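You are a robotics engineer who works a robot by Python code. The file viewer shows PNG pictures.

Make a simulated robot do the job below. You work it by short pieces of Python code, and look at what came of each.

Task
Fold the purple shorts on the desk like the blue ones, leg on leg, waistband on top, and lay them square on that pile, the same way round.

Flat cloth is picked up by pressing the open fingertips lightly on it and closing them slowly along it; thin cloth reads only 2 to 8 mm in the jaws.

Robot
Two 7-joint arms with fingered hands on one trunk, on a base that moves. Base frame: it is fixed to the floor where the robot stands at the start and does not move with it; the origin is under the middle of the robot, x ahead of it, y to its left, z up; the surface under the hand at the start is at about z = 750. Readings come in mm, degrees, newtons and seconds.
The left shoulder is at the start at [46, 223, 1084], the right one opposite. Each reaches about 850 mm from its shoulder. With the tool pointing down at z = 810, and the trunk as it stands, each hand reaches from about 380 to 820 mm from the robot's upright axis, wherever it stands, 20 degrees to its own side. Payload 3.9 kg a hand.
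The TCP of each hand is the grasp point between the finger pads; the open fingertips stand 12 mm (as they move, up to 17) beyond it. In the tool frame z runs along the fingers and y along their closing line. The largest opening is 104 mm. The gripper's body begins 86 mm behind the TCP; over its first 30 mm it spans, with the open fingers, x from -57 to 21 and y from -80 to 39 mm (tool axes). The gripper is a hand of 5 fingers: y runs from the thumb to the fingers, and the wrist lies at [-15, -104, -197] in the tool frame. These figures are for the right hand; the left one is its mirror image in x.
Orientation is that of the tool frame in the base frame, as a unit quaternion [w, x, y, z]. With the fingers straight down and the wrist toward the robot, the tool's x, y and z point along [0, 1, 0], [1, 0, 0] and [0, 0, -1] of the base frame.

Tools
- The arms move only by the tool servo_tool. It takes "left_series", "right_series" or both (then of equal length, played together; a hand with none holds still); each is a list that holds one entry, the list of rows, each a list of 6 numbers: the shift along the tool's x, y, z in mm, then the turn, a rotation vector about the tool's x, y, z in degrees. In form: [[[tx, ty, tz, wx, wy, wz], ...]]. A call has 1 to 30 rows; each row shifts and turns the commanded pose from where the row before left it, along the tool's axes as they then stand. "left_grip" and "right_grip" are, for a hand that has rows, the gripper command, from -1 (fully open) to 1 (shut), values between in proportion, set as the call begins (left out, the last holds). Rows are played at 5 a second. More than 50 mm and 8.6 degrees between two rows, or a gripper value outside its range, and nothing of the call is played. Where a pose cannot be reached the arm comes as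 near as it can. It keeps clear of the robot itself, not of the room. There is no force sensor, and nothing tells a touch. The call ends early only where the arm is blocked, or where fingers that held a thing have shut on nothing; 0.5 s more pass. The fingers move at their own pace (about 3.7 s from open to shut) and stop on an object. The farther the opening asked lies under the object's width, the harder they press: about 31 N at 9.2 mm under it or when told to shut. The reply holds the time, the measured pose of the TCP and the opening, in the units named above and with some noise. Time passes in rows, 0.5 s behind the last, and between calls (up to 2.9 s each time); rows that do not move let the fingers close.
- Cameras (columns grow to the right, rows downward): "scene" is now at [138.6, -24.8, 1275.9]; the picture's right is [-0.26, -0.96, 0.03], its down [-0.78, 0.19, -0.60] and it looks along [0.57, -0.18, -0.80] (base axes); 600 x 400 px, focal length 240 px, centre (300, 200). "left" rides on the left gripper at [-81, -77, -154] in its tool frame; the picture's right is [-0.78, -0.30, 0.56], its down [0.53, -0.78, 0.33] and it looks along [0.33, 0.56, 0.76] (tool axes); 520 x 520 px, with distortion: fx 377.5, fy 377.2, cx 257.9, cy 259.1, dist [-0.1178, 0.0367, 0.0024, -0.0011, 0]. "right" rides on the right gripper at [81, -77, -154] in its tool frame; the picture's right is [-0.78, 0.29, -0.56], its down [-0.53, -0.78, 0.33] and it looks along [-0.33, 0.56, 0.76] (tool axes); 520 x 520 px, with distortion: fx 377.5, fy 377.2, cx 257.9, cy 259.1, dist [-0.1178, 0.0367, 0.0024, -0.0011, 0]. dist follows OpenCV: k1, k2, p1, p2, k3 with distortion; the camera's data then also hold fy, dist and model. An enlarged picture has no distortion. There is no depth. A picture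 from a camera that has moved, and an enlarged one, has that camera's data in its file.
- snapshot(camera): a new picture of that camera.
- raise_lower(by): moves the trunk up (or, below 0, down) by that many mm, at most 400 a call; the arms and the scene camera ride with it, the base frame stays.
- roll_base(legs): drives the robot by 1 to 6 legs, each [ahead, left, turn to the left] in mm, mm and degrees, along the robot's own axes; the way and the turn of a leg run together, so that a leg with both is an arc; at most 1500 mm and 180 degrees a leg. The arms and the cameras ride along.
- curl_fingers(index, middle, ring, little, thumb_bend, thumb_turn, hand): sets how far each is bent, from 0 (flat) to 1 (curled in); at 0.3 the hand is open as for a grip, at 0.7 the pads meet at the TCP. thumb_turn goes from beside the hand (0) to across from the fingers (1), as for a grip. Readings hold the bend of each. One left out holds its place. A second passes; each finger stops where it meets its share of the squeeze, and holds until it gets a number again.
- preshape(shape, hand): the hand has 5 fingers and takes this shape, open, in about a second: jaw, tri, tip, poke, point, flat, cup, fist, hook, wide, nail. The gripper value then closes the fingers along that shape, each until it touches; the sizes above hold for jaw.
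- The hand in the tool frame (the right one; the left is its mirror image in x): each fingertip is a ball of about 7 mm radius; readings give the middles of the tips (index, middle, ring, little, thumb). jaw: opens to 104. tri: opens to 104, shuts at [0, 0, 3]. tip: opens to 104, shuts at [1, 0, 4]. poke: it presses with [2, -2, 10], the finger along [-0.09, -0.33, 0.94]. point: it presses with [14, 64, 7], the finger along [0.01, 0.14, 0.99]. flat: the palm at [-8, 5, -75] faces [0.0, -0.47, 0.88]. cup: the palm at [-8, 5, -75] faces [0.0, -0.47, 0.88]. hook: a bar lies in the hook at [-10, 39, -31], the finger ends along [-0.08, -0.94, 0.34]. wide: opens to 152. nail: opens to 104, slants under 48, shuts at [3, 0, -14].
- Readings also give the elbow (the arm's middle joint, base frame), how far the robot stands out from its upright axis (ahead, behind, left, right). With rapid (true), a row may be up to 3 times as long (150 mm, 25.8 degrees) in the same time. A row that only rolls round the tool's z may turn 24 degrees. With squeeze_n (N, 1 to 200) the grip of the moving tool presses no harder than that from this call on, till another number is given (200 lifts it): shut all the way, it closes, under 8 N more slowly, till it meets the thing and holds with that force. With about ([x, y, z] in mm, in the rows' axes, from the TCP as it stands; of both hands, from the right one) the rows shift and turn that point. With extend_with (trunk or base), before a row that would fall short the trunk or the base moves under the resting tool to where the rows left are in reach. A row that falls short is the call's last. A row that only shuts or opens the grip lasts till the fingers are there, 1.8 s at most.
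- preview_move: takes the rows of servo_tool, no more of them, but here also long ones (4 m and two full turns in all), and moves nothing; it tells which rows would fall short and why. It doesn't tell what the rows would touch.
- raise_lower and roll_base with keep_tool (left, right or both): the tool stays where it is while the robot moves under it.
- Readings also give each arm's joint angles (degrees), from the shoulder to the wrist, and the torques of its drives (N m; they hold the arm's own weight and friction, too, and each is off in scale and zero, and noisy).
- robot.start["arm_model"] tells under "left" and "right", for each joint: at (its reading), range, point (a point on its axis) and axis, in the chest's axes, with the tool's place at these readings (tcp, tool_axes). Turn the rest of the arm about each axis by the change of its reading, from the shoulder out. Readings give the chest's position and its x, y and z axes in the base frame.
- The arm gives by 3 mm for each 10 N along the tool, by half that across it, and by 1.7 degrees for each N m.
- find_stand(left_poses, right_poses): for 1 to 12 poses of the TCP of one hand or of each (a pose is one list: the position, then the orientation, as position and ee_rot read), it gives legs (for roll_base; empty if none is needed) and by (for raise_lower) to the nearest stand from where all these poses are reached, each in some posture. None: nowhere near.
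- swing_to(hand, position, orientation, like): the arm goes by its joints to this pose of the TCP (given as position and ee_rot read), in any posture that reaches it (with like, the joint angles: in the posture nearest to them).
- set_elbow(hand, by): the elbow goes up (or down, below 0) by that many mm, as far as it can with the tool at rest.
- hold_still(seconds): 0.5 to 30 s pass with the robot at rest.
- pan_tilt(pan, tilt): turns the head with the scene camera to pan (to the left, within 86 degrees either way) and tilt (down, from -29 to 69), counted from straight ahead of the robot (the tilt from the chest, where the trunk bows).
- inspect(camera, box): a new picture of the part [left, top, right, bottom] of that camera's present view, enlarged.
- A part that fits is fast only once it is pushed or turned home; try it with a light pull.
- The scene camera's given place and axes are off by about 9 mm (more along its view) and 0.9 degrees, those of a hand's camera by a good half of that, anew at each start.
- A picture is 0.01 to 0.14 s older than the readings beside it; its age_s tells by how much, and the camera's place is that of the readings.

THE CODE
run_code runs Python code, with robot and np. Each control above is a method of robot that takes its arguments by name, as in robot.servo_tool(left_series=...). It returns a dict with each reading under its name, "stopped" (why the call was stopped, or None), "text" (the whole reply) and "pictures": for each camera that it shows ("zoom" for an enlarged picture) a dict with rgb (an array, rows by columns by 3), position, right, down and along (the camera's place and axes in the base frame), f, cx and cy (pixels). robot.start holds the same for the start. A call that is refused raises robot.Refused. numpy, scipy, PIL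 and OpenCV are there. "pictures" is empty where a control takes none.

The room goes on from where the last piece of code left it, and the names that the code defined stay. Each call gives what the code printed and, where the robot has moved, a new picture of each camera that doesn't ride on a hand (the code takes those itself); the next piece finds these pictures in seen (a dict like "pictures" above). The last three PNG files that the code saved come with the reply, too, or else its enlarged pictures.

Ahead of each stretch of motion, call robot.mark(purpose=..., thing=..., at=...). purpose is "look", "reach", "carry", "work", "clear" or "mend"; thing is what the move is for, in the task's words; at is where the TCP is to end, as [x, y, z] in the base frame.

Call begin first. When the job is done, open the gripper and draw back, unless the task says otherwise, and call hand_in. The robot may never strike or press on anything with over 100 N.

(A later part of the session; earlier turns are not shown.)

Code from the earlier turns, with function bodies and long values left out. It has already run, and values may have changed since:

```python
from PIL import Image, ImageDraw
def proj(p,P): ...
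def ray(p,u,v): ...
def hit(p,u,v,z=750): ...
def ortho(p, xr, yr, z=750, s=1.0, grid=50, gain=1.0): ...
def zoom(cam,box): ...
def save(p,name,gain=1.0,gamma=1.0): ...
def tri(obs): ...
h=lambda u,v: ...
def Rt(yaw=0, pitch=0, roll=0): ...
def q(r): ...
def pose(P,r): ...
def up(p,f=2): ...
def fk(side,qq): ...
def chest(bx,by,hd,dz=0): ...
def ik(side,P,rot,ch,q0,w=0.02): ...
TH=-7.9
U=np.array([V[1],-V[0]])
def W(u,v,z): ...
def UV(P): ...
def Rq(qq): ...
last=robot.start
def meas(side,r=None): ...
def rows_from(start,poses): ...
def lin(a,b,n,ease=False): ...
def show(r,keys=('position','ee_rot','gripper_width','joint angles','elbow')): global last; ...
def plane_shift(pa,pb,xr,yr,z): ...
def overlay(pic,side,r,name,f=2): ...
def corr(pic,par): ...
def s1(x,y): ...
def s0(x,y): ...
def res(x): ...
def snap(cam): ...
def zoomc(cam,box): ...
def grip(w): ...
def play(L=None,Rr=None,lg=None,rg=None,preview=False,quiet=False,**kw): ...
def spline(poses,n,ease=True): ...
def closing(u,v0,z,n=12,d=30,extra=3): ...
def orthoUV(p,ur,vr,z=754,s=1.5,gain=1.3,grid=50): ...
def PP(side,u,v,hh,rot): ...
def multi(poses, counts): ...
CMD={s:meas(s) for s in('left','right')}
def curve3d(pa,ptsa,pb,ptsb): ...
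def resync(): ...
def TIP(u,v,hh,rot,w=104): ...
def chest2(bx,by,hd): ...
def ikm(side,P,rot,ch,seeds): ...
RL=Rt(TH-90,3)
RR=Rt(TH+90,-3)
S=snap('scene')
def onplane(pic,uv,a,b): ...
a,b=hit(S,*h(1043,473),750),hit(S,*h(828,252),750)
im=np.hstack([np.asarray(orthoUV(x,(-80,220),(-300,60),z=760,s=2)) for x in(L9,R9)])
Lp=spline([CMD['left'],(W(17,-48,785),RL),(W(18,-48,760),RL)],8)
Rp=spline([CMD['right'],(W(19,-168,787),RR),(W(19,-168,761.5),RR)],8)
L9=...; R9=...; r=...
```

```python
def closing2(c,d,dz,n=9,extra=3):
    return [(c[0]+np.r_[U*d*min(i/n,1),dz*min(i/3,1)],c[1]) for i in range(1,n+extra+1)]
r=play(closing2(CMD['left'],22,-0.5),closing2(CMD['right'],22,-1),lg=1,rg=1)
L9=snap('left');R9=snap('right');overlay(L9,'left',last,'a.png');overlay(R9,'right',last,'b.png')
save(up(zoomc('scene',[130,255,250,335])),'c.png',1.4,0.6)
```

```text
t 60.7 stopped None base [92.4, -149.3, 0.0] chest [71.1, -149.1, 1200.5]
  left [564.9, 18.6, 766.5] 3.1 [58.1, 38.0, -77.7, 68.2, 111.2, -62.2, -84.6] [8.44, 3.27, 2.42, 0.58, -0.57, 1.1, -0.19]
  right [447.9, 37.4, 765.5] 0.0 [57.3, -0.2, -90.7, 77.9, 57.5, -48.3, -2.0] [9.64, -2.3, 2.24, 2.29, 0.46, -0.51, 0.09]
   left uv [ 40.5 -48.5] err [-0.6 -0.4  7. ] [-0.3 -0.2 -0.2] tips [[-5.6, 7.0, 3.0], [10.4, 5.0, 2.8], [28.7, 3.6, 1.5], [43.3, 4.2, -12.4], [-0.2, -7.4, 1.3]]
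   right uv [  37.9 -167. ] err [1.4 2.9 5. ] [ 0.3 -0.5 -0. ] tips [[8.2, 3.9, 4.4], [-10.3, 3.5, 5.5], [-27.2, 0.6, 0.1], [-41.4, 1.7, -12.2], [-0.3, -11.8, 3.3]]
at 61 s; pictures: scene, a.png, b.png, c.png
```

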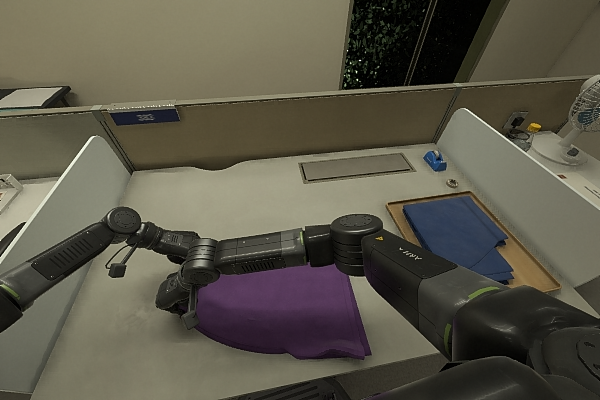

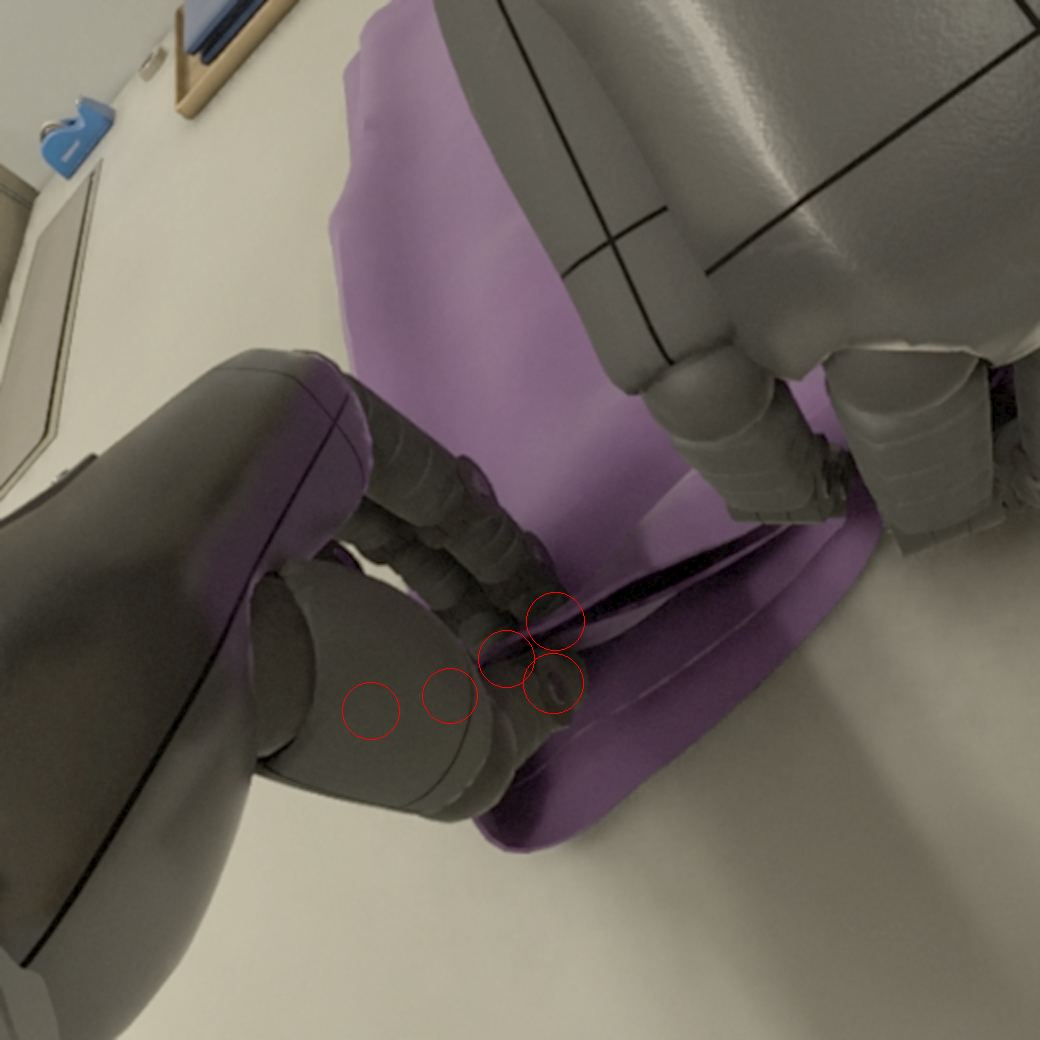

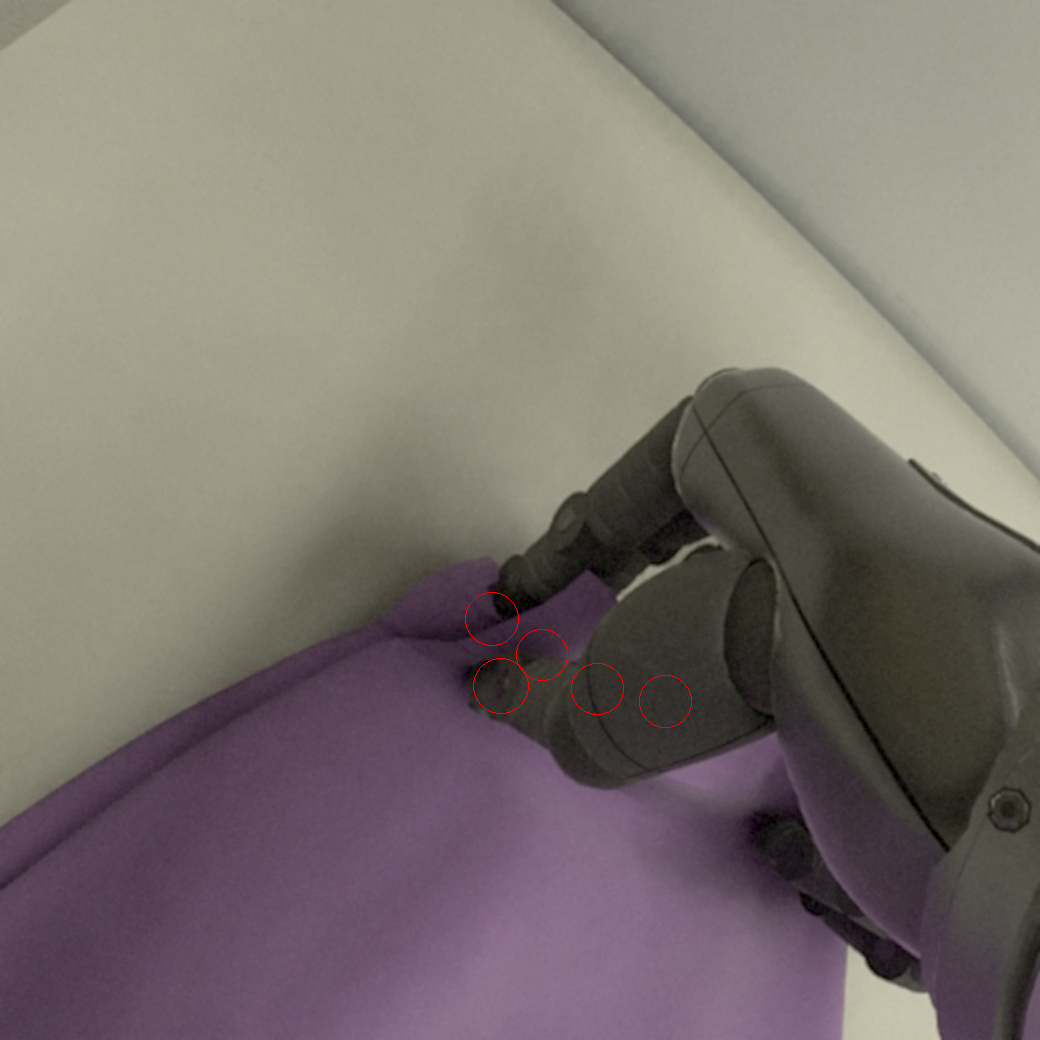

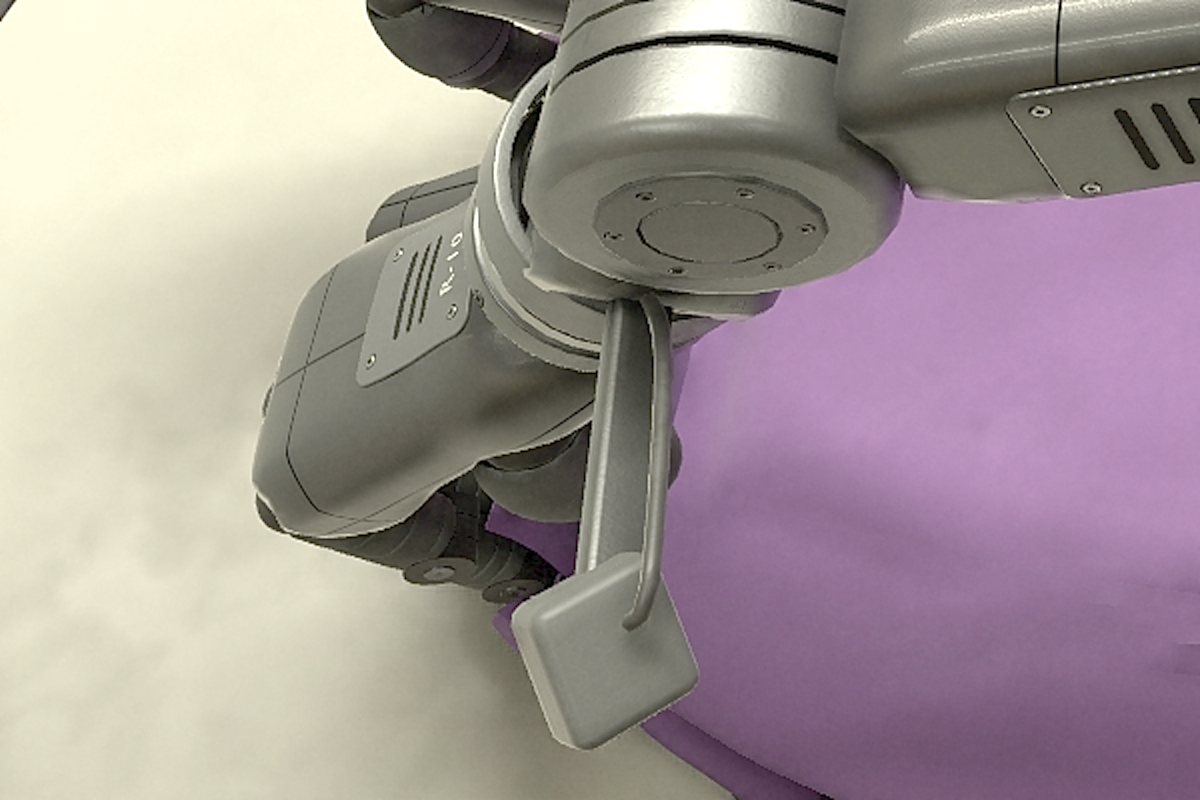

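```python
save(zoomc('left',[220,200,460,440]),'a.png',1.6,0.5);Image.open('a.png').resize((1040,1040),Image.BICUBIC).save('a.png')
save(up(zoomc('right',[170,250,330,410])),'b.png',1.6,0.5)
im=np.hstack([np.asarray(orthoUV(x,(-80,220),(-300,60),z=754,s=2,gain=1.6)) for x in(L9,R9)]);Image.fromarray(im).save('c.png')
```

```text
at 61 s; pictures: a.png, b.png, c.png
```

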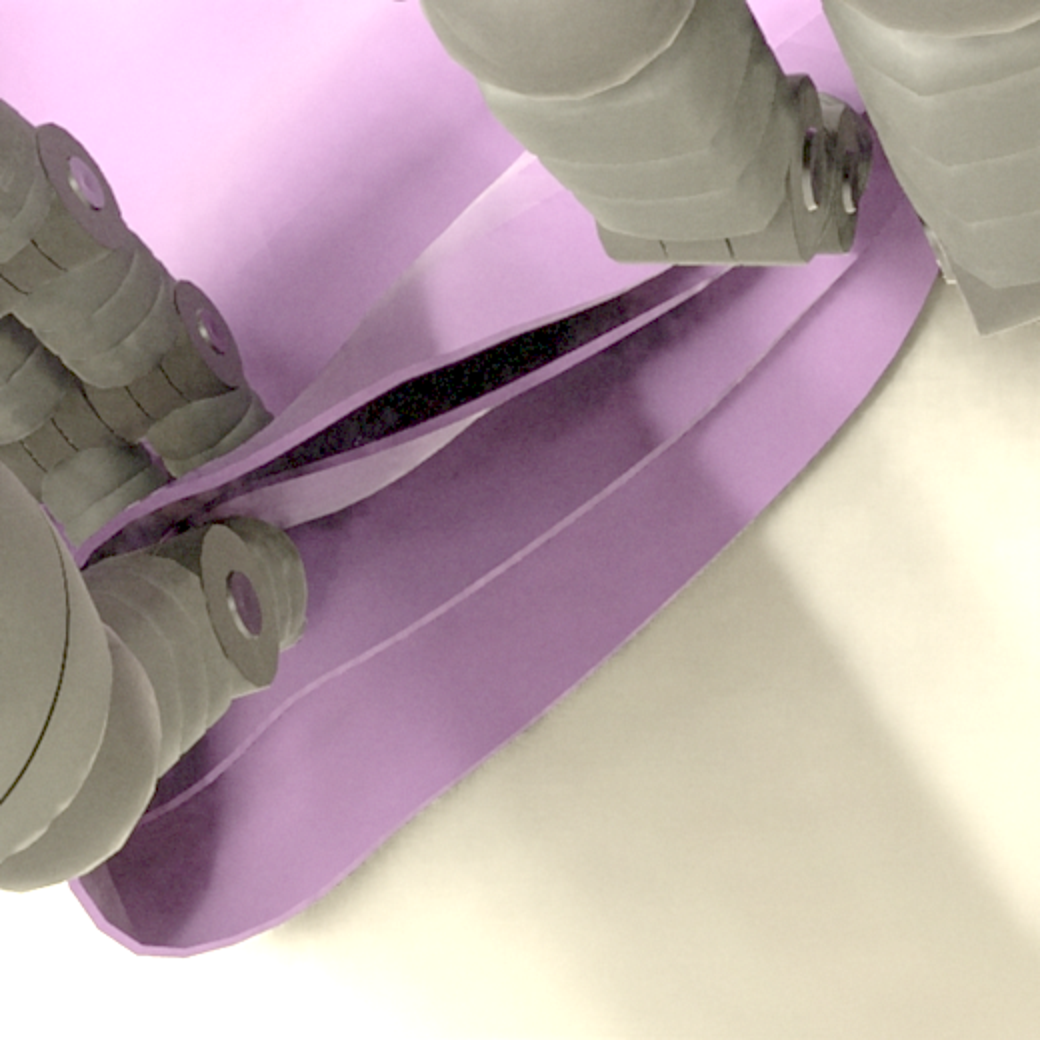

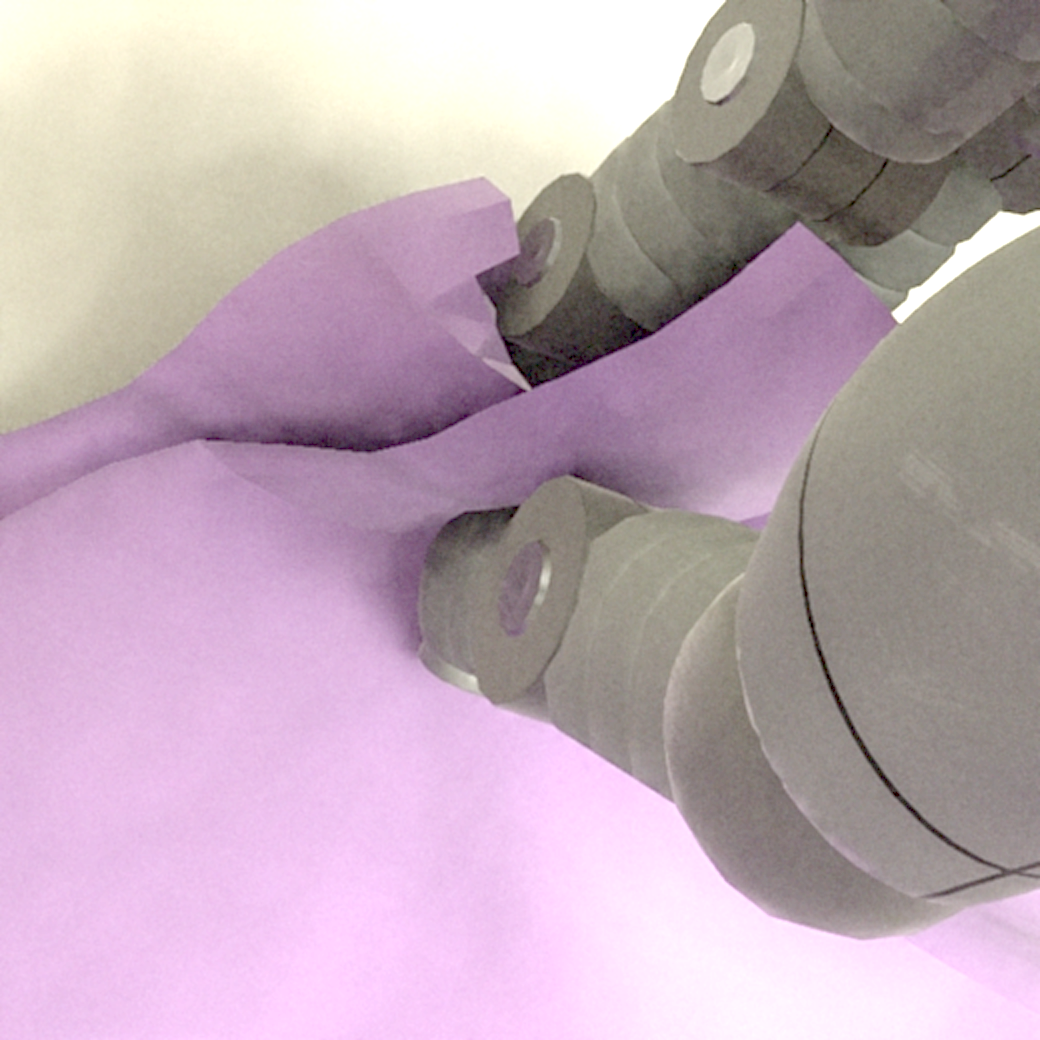

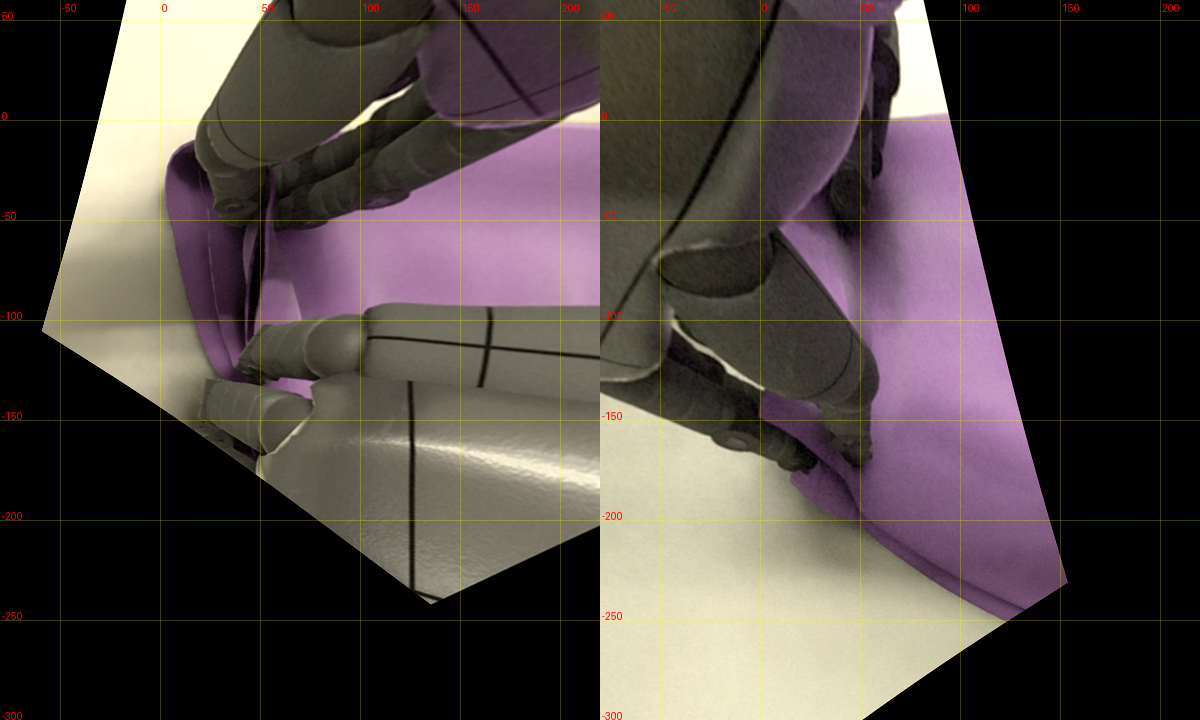

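```python
robot.mark(purpose='work',thing='fold the waistband of the purple shorts over onto the legs',at=list(W(480,-168,790)))
OFF={'left':np.array([0,0,3.]),'right':np.array([0,-4,4.])}
Lp=multi([CMD['left'],(W(42,-48,775),Rt(TH-90,1)),PP('left',72,-48,62,Rt(TH-90,-3))],[3,4])
Rp=multi([CMD['right'],(W(41,-168,776),Rt(TH+90,0)),PP('right',75,-169,62,Rt(TH+90,5))],[3,4])
r=play(Lp,Rp)
L9=snap('left');R9=snap('right');save(up(L9),'a.png',1.4,0.6);save(up(R9),'b.png',1.4,0.6)
save(up(zoomc('scene',[130,245,280,345])),'c.png',1.4,0.6)
```

```text
t 63.2 stopped None base [92.4, -149.3, 0.0] chest [73.3, -149.2, 1200.5]
  left [561.0, -13.8, 817.4] 0.0 [65.0, 38.2, -80.8, 80.2, 102.1, -62.5, -66.4] [11.23, 2.14, 4.45, 2.05, 0.47, 0.49, 0.0]
  right [441.3, 4.2, 816.3] 0.0 [57.8, 11.0, -86.8, 94.5, 56.2, -47.0, 0.9] [13.22, -2.95, 6.48, 3.7, 0.11, 0.69, 0.09]
   left uv [ 73.1 -47.9] err [-0.  -0.9  2.4] [ 0.1 -0.1 -0. ] tips [[-7.4, 8.3, 5.4], [12.5, -1.1, 3.1], [28.2, 0.1, 0.1], [42.0, 1.8, -13.4], [-1.5, -5.1, 1.5]]
   right uv [  71.7 -168.9] err [ 0.  -0.3 -0. ] [-0.1 -0.1  0.1] tips [[8.2, 3.9, 4.4], [-12.2, 1.9, 5.2], [-27.2, 0.6, 0.1], [-41.4, 1.7, -12.2], [-0.3, -11.8, 3.3]]
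at 63 s; pictures: scene, a.png, b.png, c.png
```

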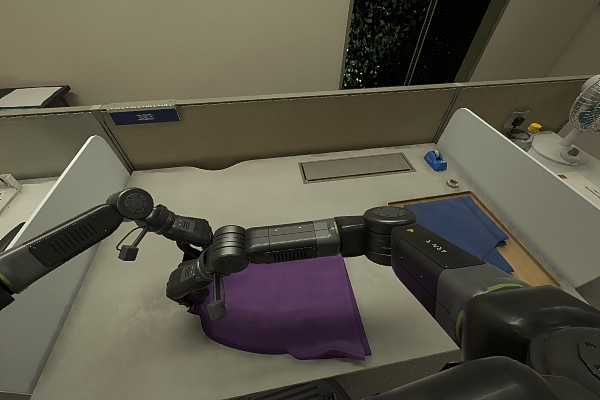

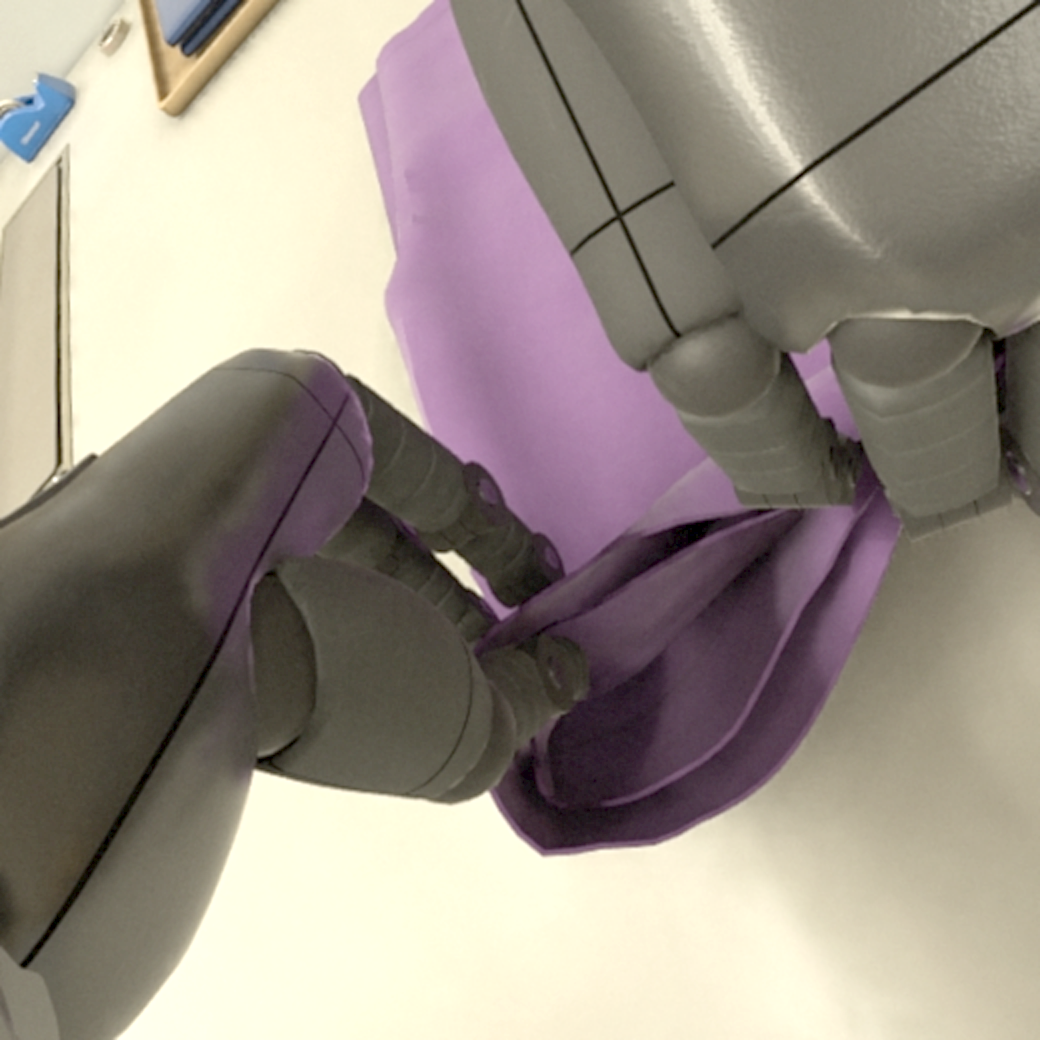

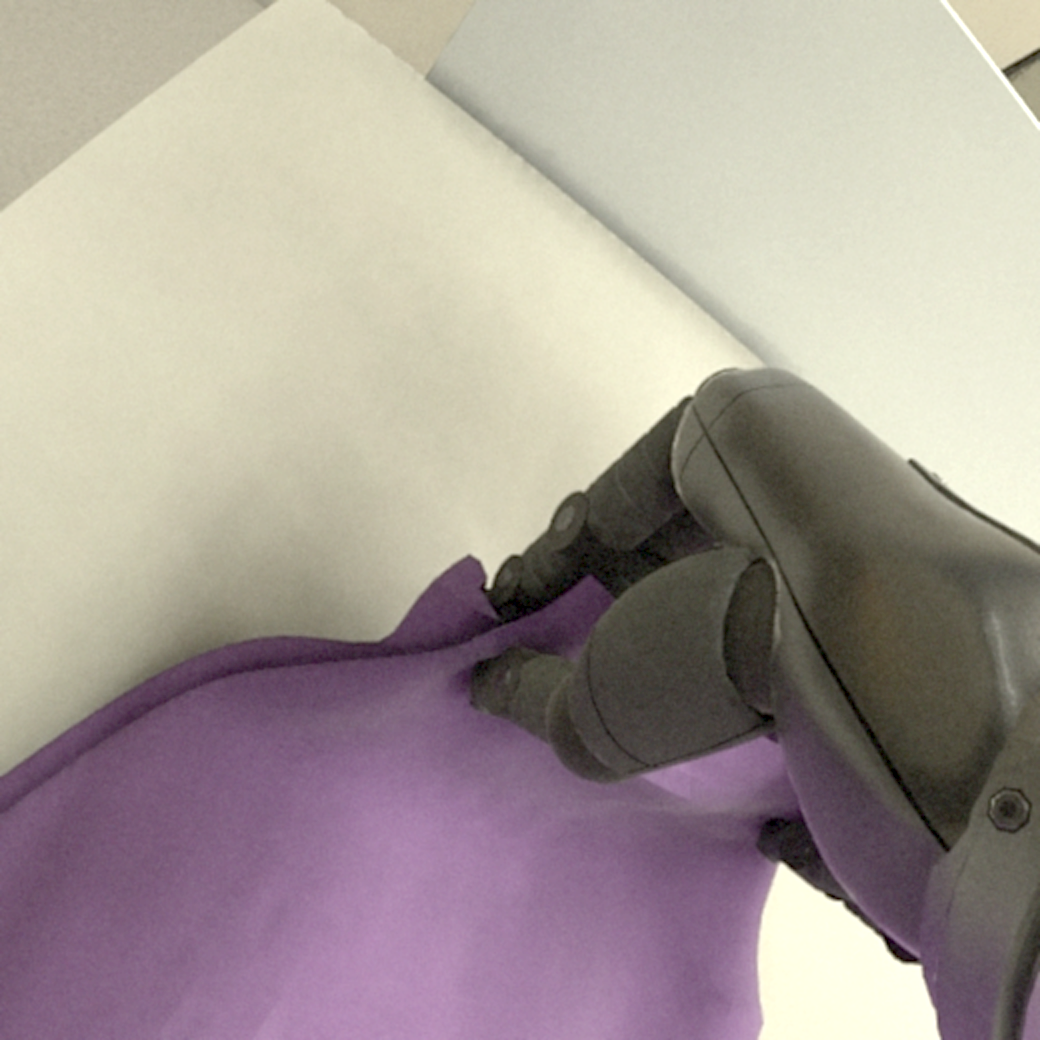

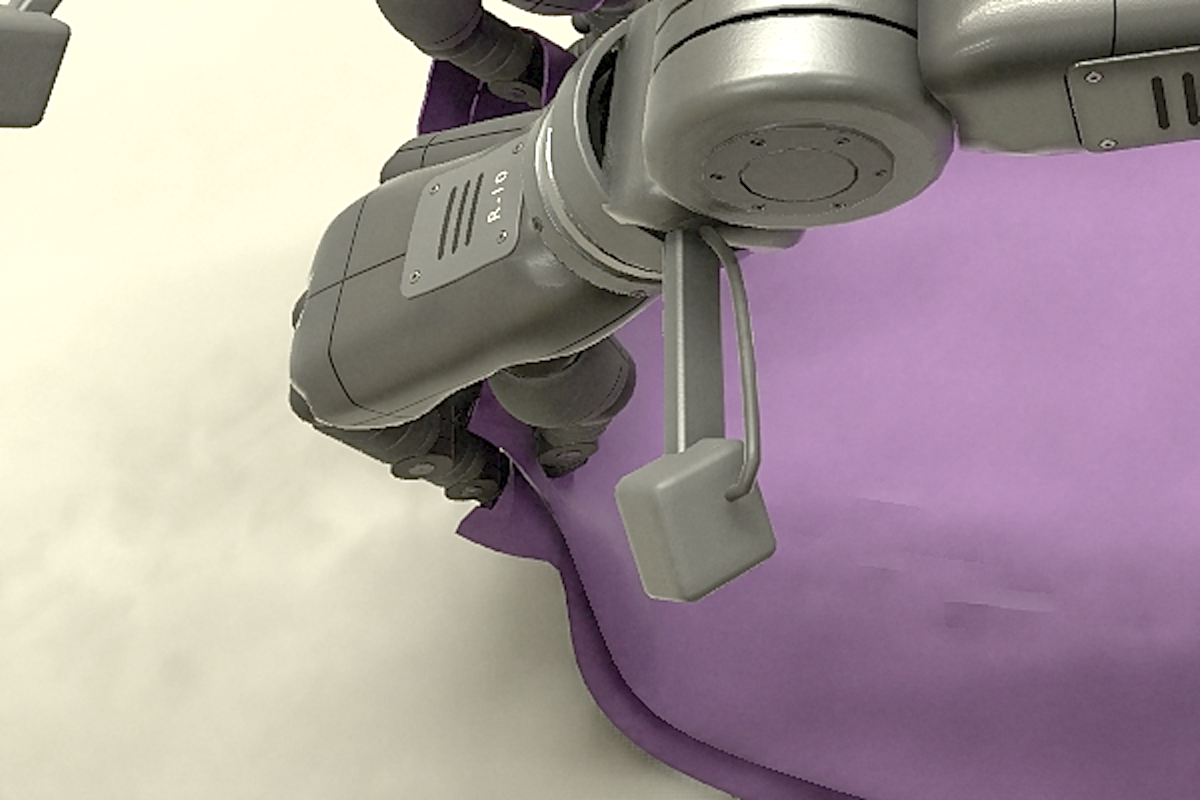

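```python
Lp=multi([CMD['left'],PP('left',140,-48,136,Rt(TH-90,-6)),PP('left',205,-48,194,Rt(TH-90,-9)),PP('left',262,-48,212,Rt(TH-90,-12))],[4,4,4])
Rp=multi([CMD['right'],PP('right',140,-170,136,Rt(TH+90,11)),PP('right',205,-170,194,Rt(TH+90,16)),PP('right',262,-170,212,Rt(TH+90,20))],[4,4,4])
r=play(Lp,Rp,preview=True)
if 'every row' in r['text']:
    r=play(Lp,Rp)
    if r['stopped'] is None:
        r=show(robot.roll_base(legs=[[0,-220,0]],keep_tool='both'))
        for s in('left','right'): print(s,(meas(s)[0]-CMD[s][0]).round(1),last[s+'_fingertips'])
    L9=snap('left');R9=snap('right');save(up(L9),'a.png',1.4,0.6);save(up(R9),'b.png',1.4,0.6)
    save(up(zoomc('scene',[60,150,360,350])),'c.png',1.3,0.6)
```

```text
every row is in reach
left fingertips at the last pose, as now bent (base frame): [[527.0, -208.0, 960.0], [547.0, -202.0, 964.0], [562.0, -206.0, 967.0], [575.0, -213.0, 979.0], [533.0, -197.0, 966.0]]
right fingertips at the last pose, as now bent (base frame): [[408.0, -177.0, 964.0], [426.0, -179.0, 964.0], [441.0, -185.0, 967.0], [455.0, -190.0, 979.0], [412.0, -192.0, 960.0]]
t 66.8 stopped None base [92.4, -149.3, 0.0] chest [73.0, -151.7, 1201.3]
  left [534.7, -202.9, 966.9] 0.0 [84.5, 14.0, -83.8, 84.1, 95.1, -71.8, -29.9] [11.96, 0.56, 4.98, 1.02, -0.1, 0.86, -0.23]
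  right [413.7, -182.2, 966.8] 0.0 [60.9, 54.3, -73.4, 129.6, 84.7, -38.6, -16.1] [11.18, 2.06, 5.96, 2.44, 0.5, 0.8, 0.08]
   left uv [264. -48.] err [-0.2 -1.4  2. ] [-0.1  0.   0.2] tips [[-7.4, 8.3, 5.4], [12.5, -1.1, 3.1], [28.2, 0.1, 0.1], [42.0, 1.8, -13.4], [-1.5, -5.1, 1.5]]
   right uv [ 260.1 -170.7] err [-0.7 -0.4 -0.3] [-0.1  0.1 -0.1] tips [[7.4, 4.2, 5.4], [-10.4, 3.3, 5.6], [-27.2, 0.6, 0.1], [-41.4, 1.7, -12.2], [0.1, -10.6, 3.2]]
t 71.9 stopped None base [92.2, -360.9, 0.5] chest [73.5, -363.6, 1200.2]
  left [534.1, -194.9, 966.6] [-0.103, 0.992, -0.067, 0.007] 0.0 [82.2, 46.7, -80.4, 97.9, 102.8, -76.7, -48.9] [348.0, 83.0, 1165.0]
  right [413.2, -174.8, 966.7] [0.011, 0.068, 0.983, 0.172] 0.0 [62.8, 12.0, -77.4, 111.0, 53.6, -48.9, 13.6] [399.1, -637.0, 1049.0]
left [-0.8  6.6  1.7] [[-7.4, 8.3, 5.4], [12.5, -1.1, 3.1], [28.2, 0.1, 0.1], [42.0, 1.8, -13.4], [-1.5, -5.1, 1.5]]
right [-1.2  7.  -0.4] [[7.4, 4.2, 5.4], [-10.4, 3.3, 5.6], [-27.2, 0.6, 0.1], [-41.4, 1.7, -12.2], [0.1, -10.6, 3.2]]
at 72 s; pictures: scene, a.png, b.png, c.png
```

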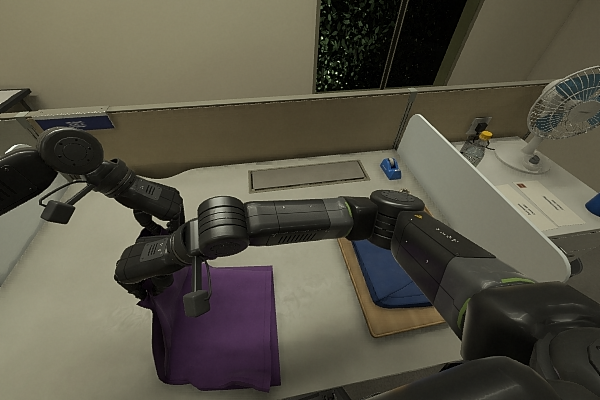

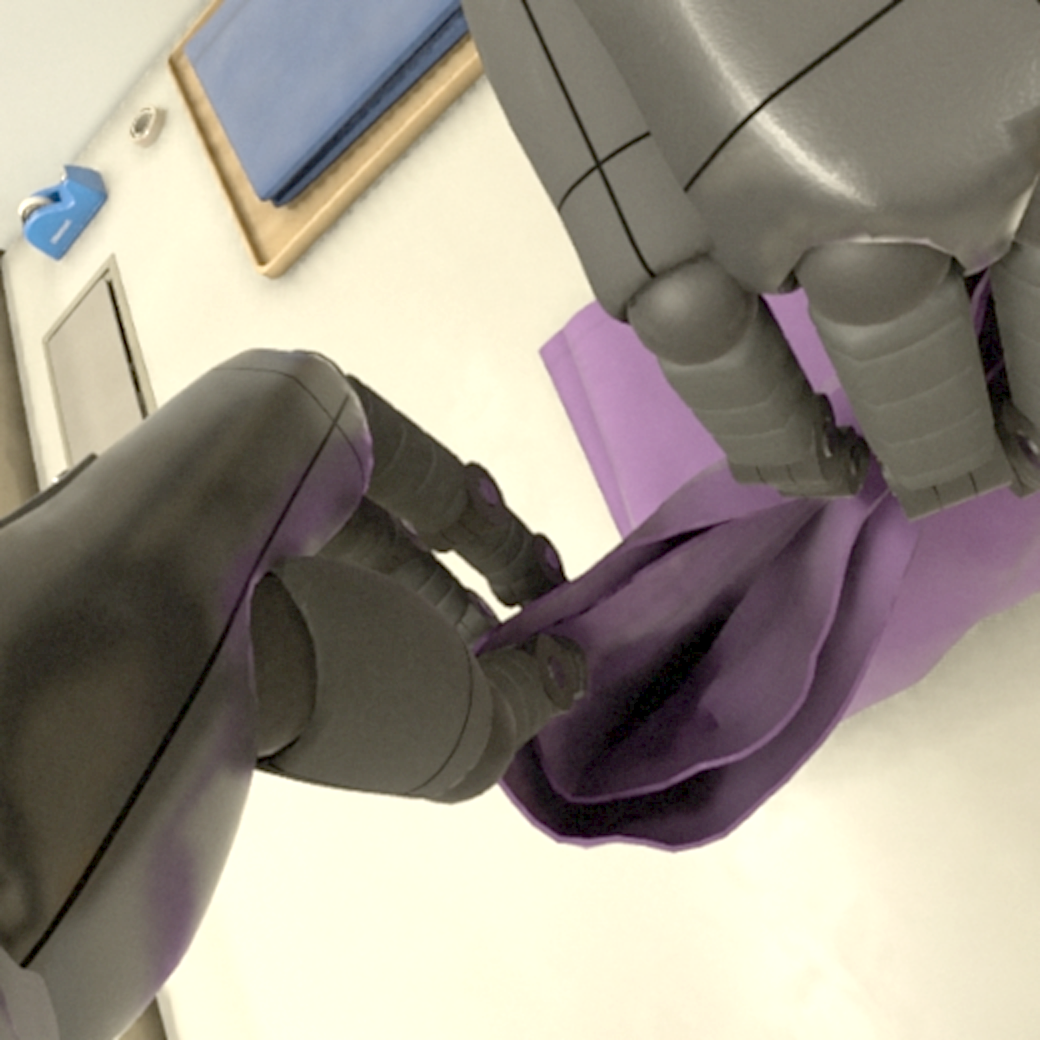

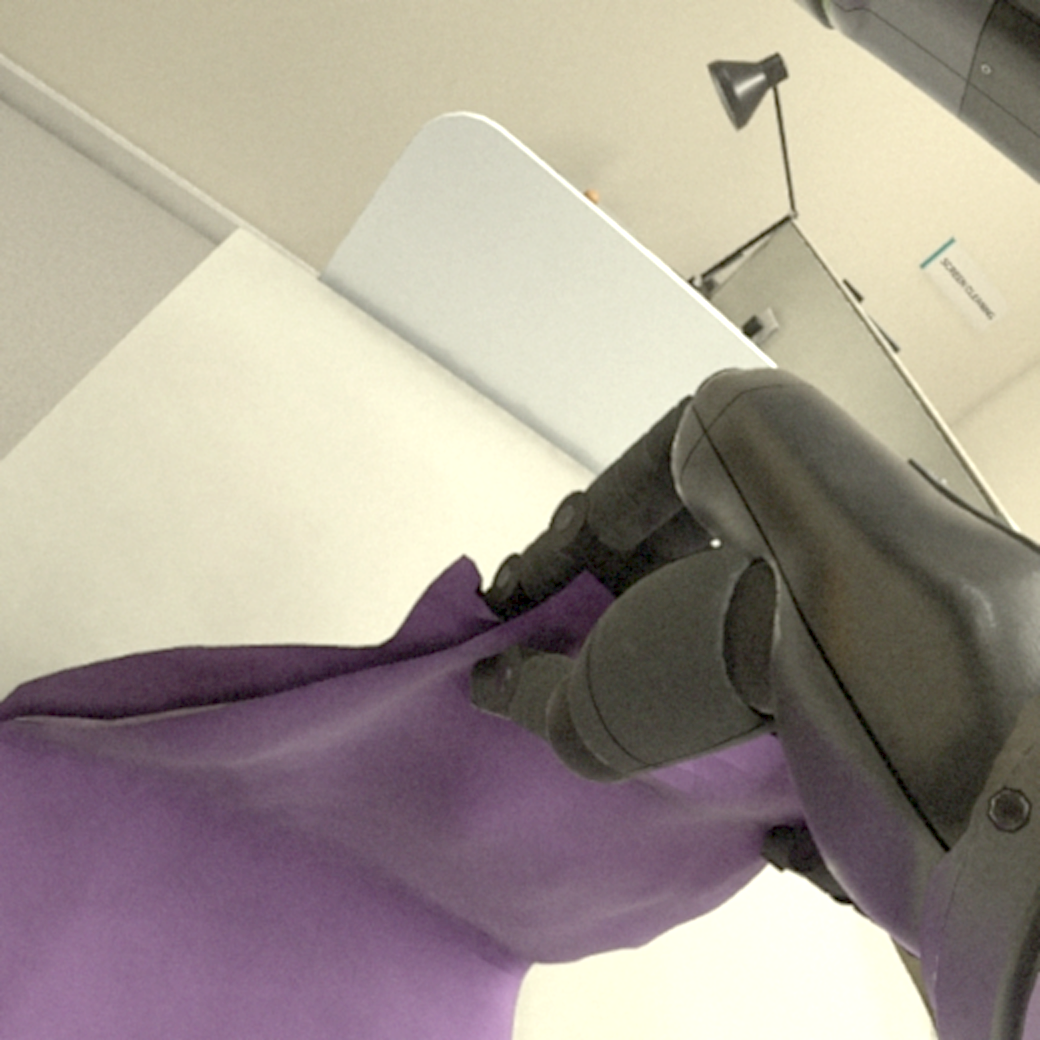

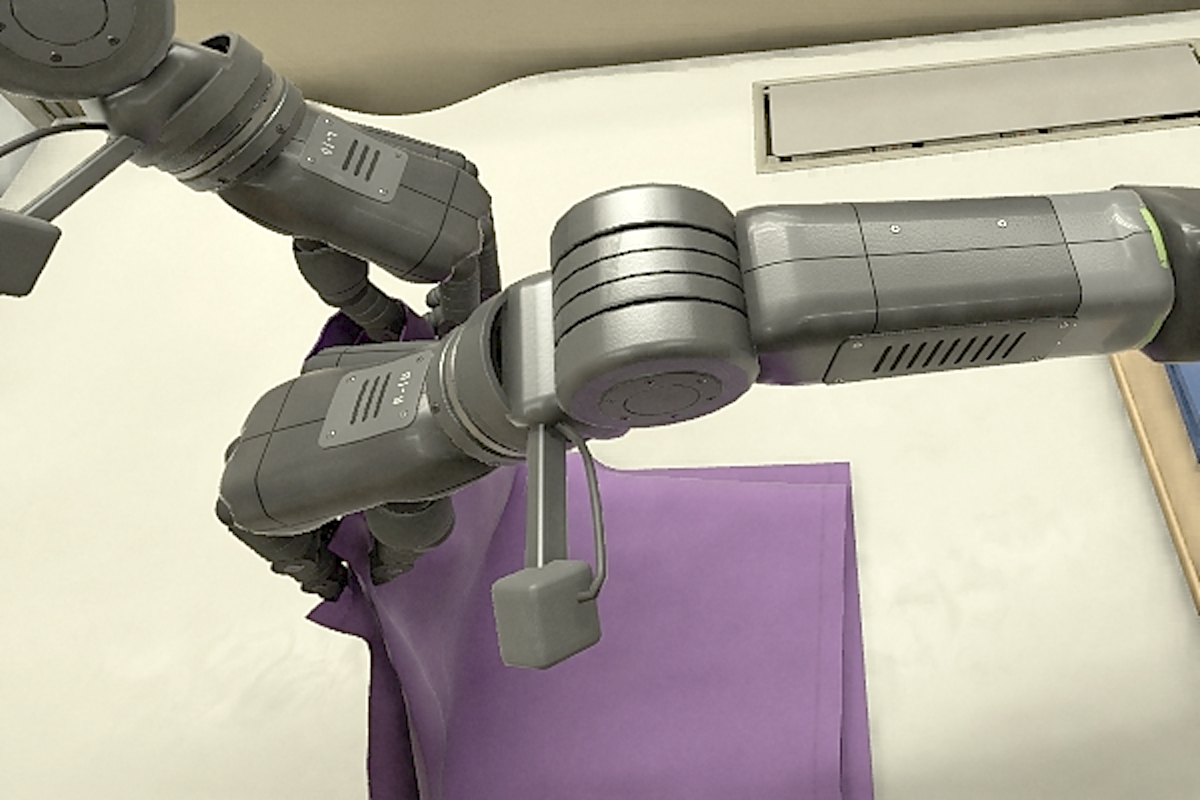

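```python
resync()
Z=zoomc('scene',[100,230,340,390+10]);orthoUV(Z,(150,600),(-360,40),z=756,s=2).save('a.png')
Lp=multi([CMD['left'],PP('left',322,-48,194,Rt(TH-90,-16)),PP('left',390,-48,136,Rt(TH-90,-21)),PP('left',445,-48,78,Rt(TH-90,-25)),PP('left',468,-48,50,Rt(TH-90,-26))],[4,4,4,4])
Rp=multi([CMD['right'],PP('right',322,-170,194,Rt(TH+90,26)),PP('right',390,-170,136,Rt(TH+90,32)),PP('right',445,-170,78,Rt(TH+90,37)),PP('right',468,-170,50,Rt(TH+90,38))],[4,4,4,4])
r=play(Lp,Rp,preview=True)
```

```text
every row is in reach
left fingertips at the last pose, as now bent (base frame): [[499.0, -412.0, 796.0], [519.0, -407.0, 802.0], [534.0, -412.0, 804.0], [547.0, -421.0, 815.0], [505.0, -402.0, 805.0]]
right fingertips at the last pose, as now bent (base frame): [[380.0, -382.0, 804.0], [398.0, -384.0, 803.0], [413.0, -391.0, 806.0], [427.0, -401.0, 817.0], [386.0, -396.0, 797.0]]
at 72 s; pictures: scene, a.png
```

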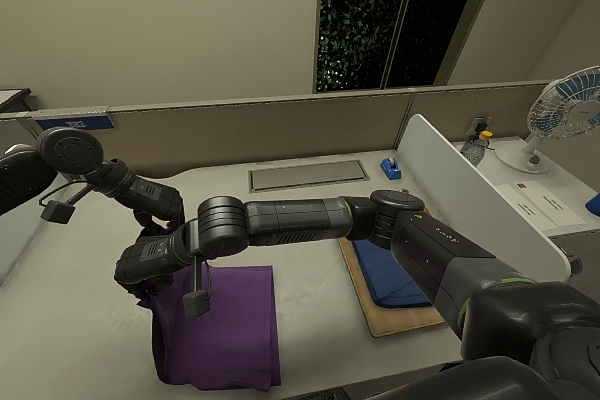

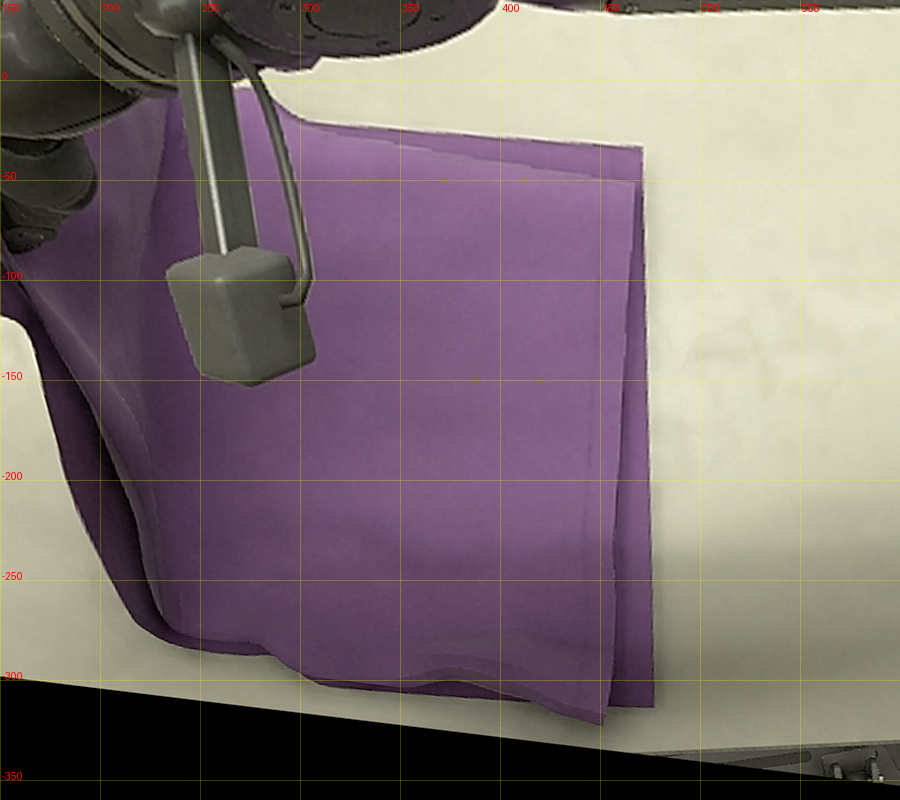

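```python
r=play(Lp,Rp)
L9=snap('left');R9=snap('right');save(up(L9),'a.png',1.3,0.6)
Z=zoomc('scene',[110,220,380,400]);save(up(Z),'b.png',1.3,0.7);orthoUV(Z,(150,600),(-360,40),z=768,s=2).save('c.png')
```

```text
t 75.7 stopped None base [92.2, -360.8, 0.5] chest [73.3, -366.8, 1200.3]
  left [506.3, -408.3, 804.6] 0.0 [72.9, 6.9, -96.2, 78.6, 78.0, -68.1, -24.7] [11.31, -0.91, 4.84, 1.99, -0.2, 0.59, 0.0]
  right [385.8, -389.3, 806.1] 0.0 [71.6, 45.2, -128.9, 109.2, 55.4, 26.0, -3.9] [11.39, 1.69, 4.49, 3.58, 0.0, 0.93, 0.04]
   left uv [471.4 -47.9] err [-0.2 -2.   1.9] [-0.2 -0.1  0.2] tips [[-7.4, 8.3, 5.4], [12.5, -1.1, 3.1], [28.2, 0.1, 0.1], [42.0, 1.8, -13.4], [-1.5, -5.1, 1.5]]
   right uv [ 469.1 -169.8] err [-0.1 -1.8  0.5] [0.  0.1 0.3] tips [[7.4, 4.2, 5.4], [-11.0, 4.5, 5.8], [-27.2, 0.6, 0.1], [-41.4, 1.7, -12.2], [0.1, -10.6, 3.2]]
at 76 s; pictures: scene, a.png, b.png, c.png
```

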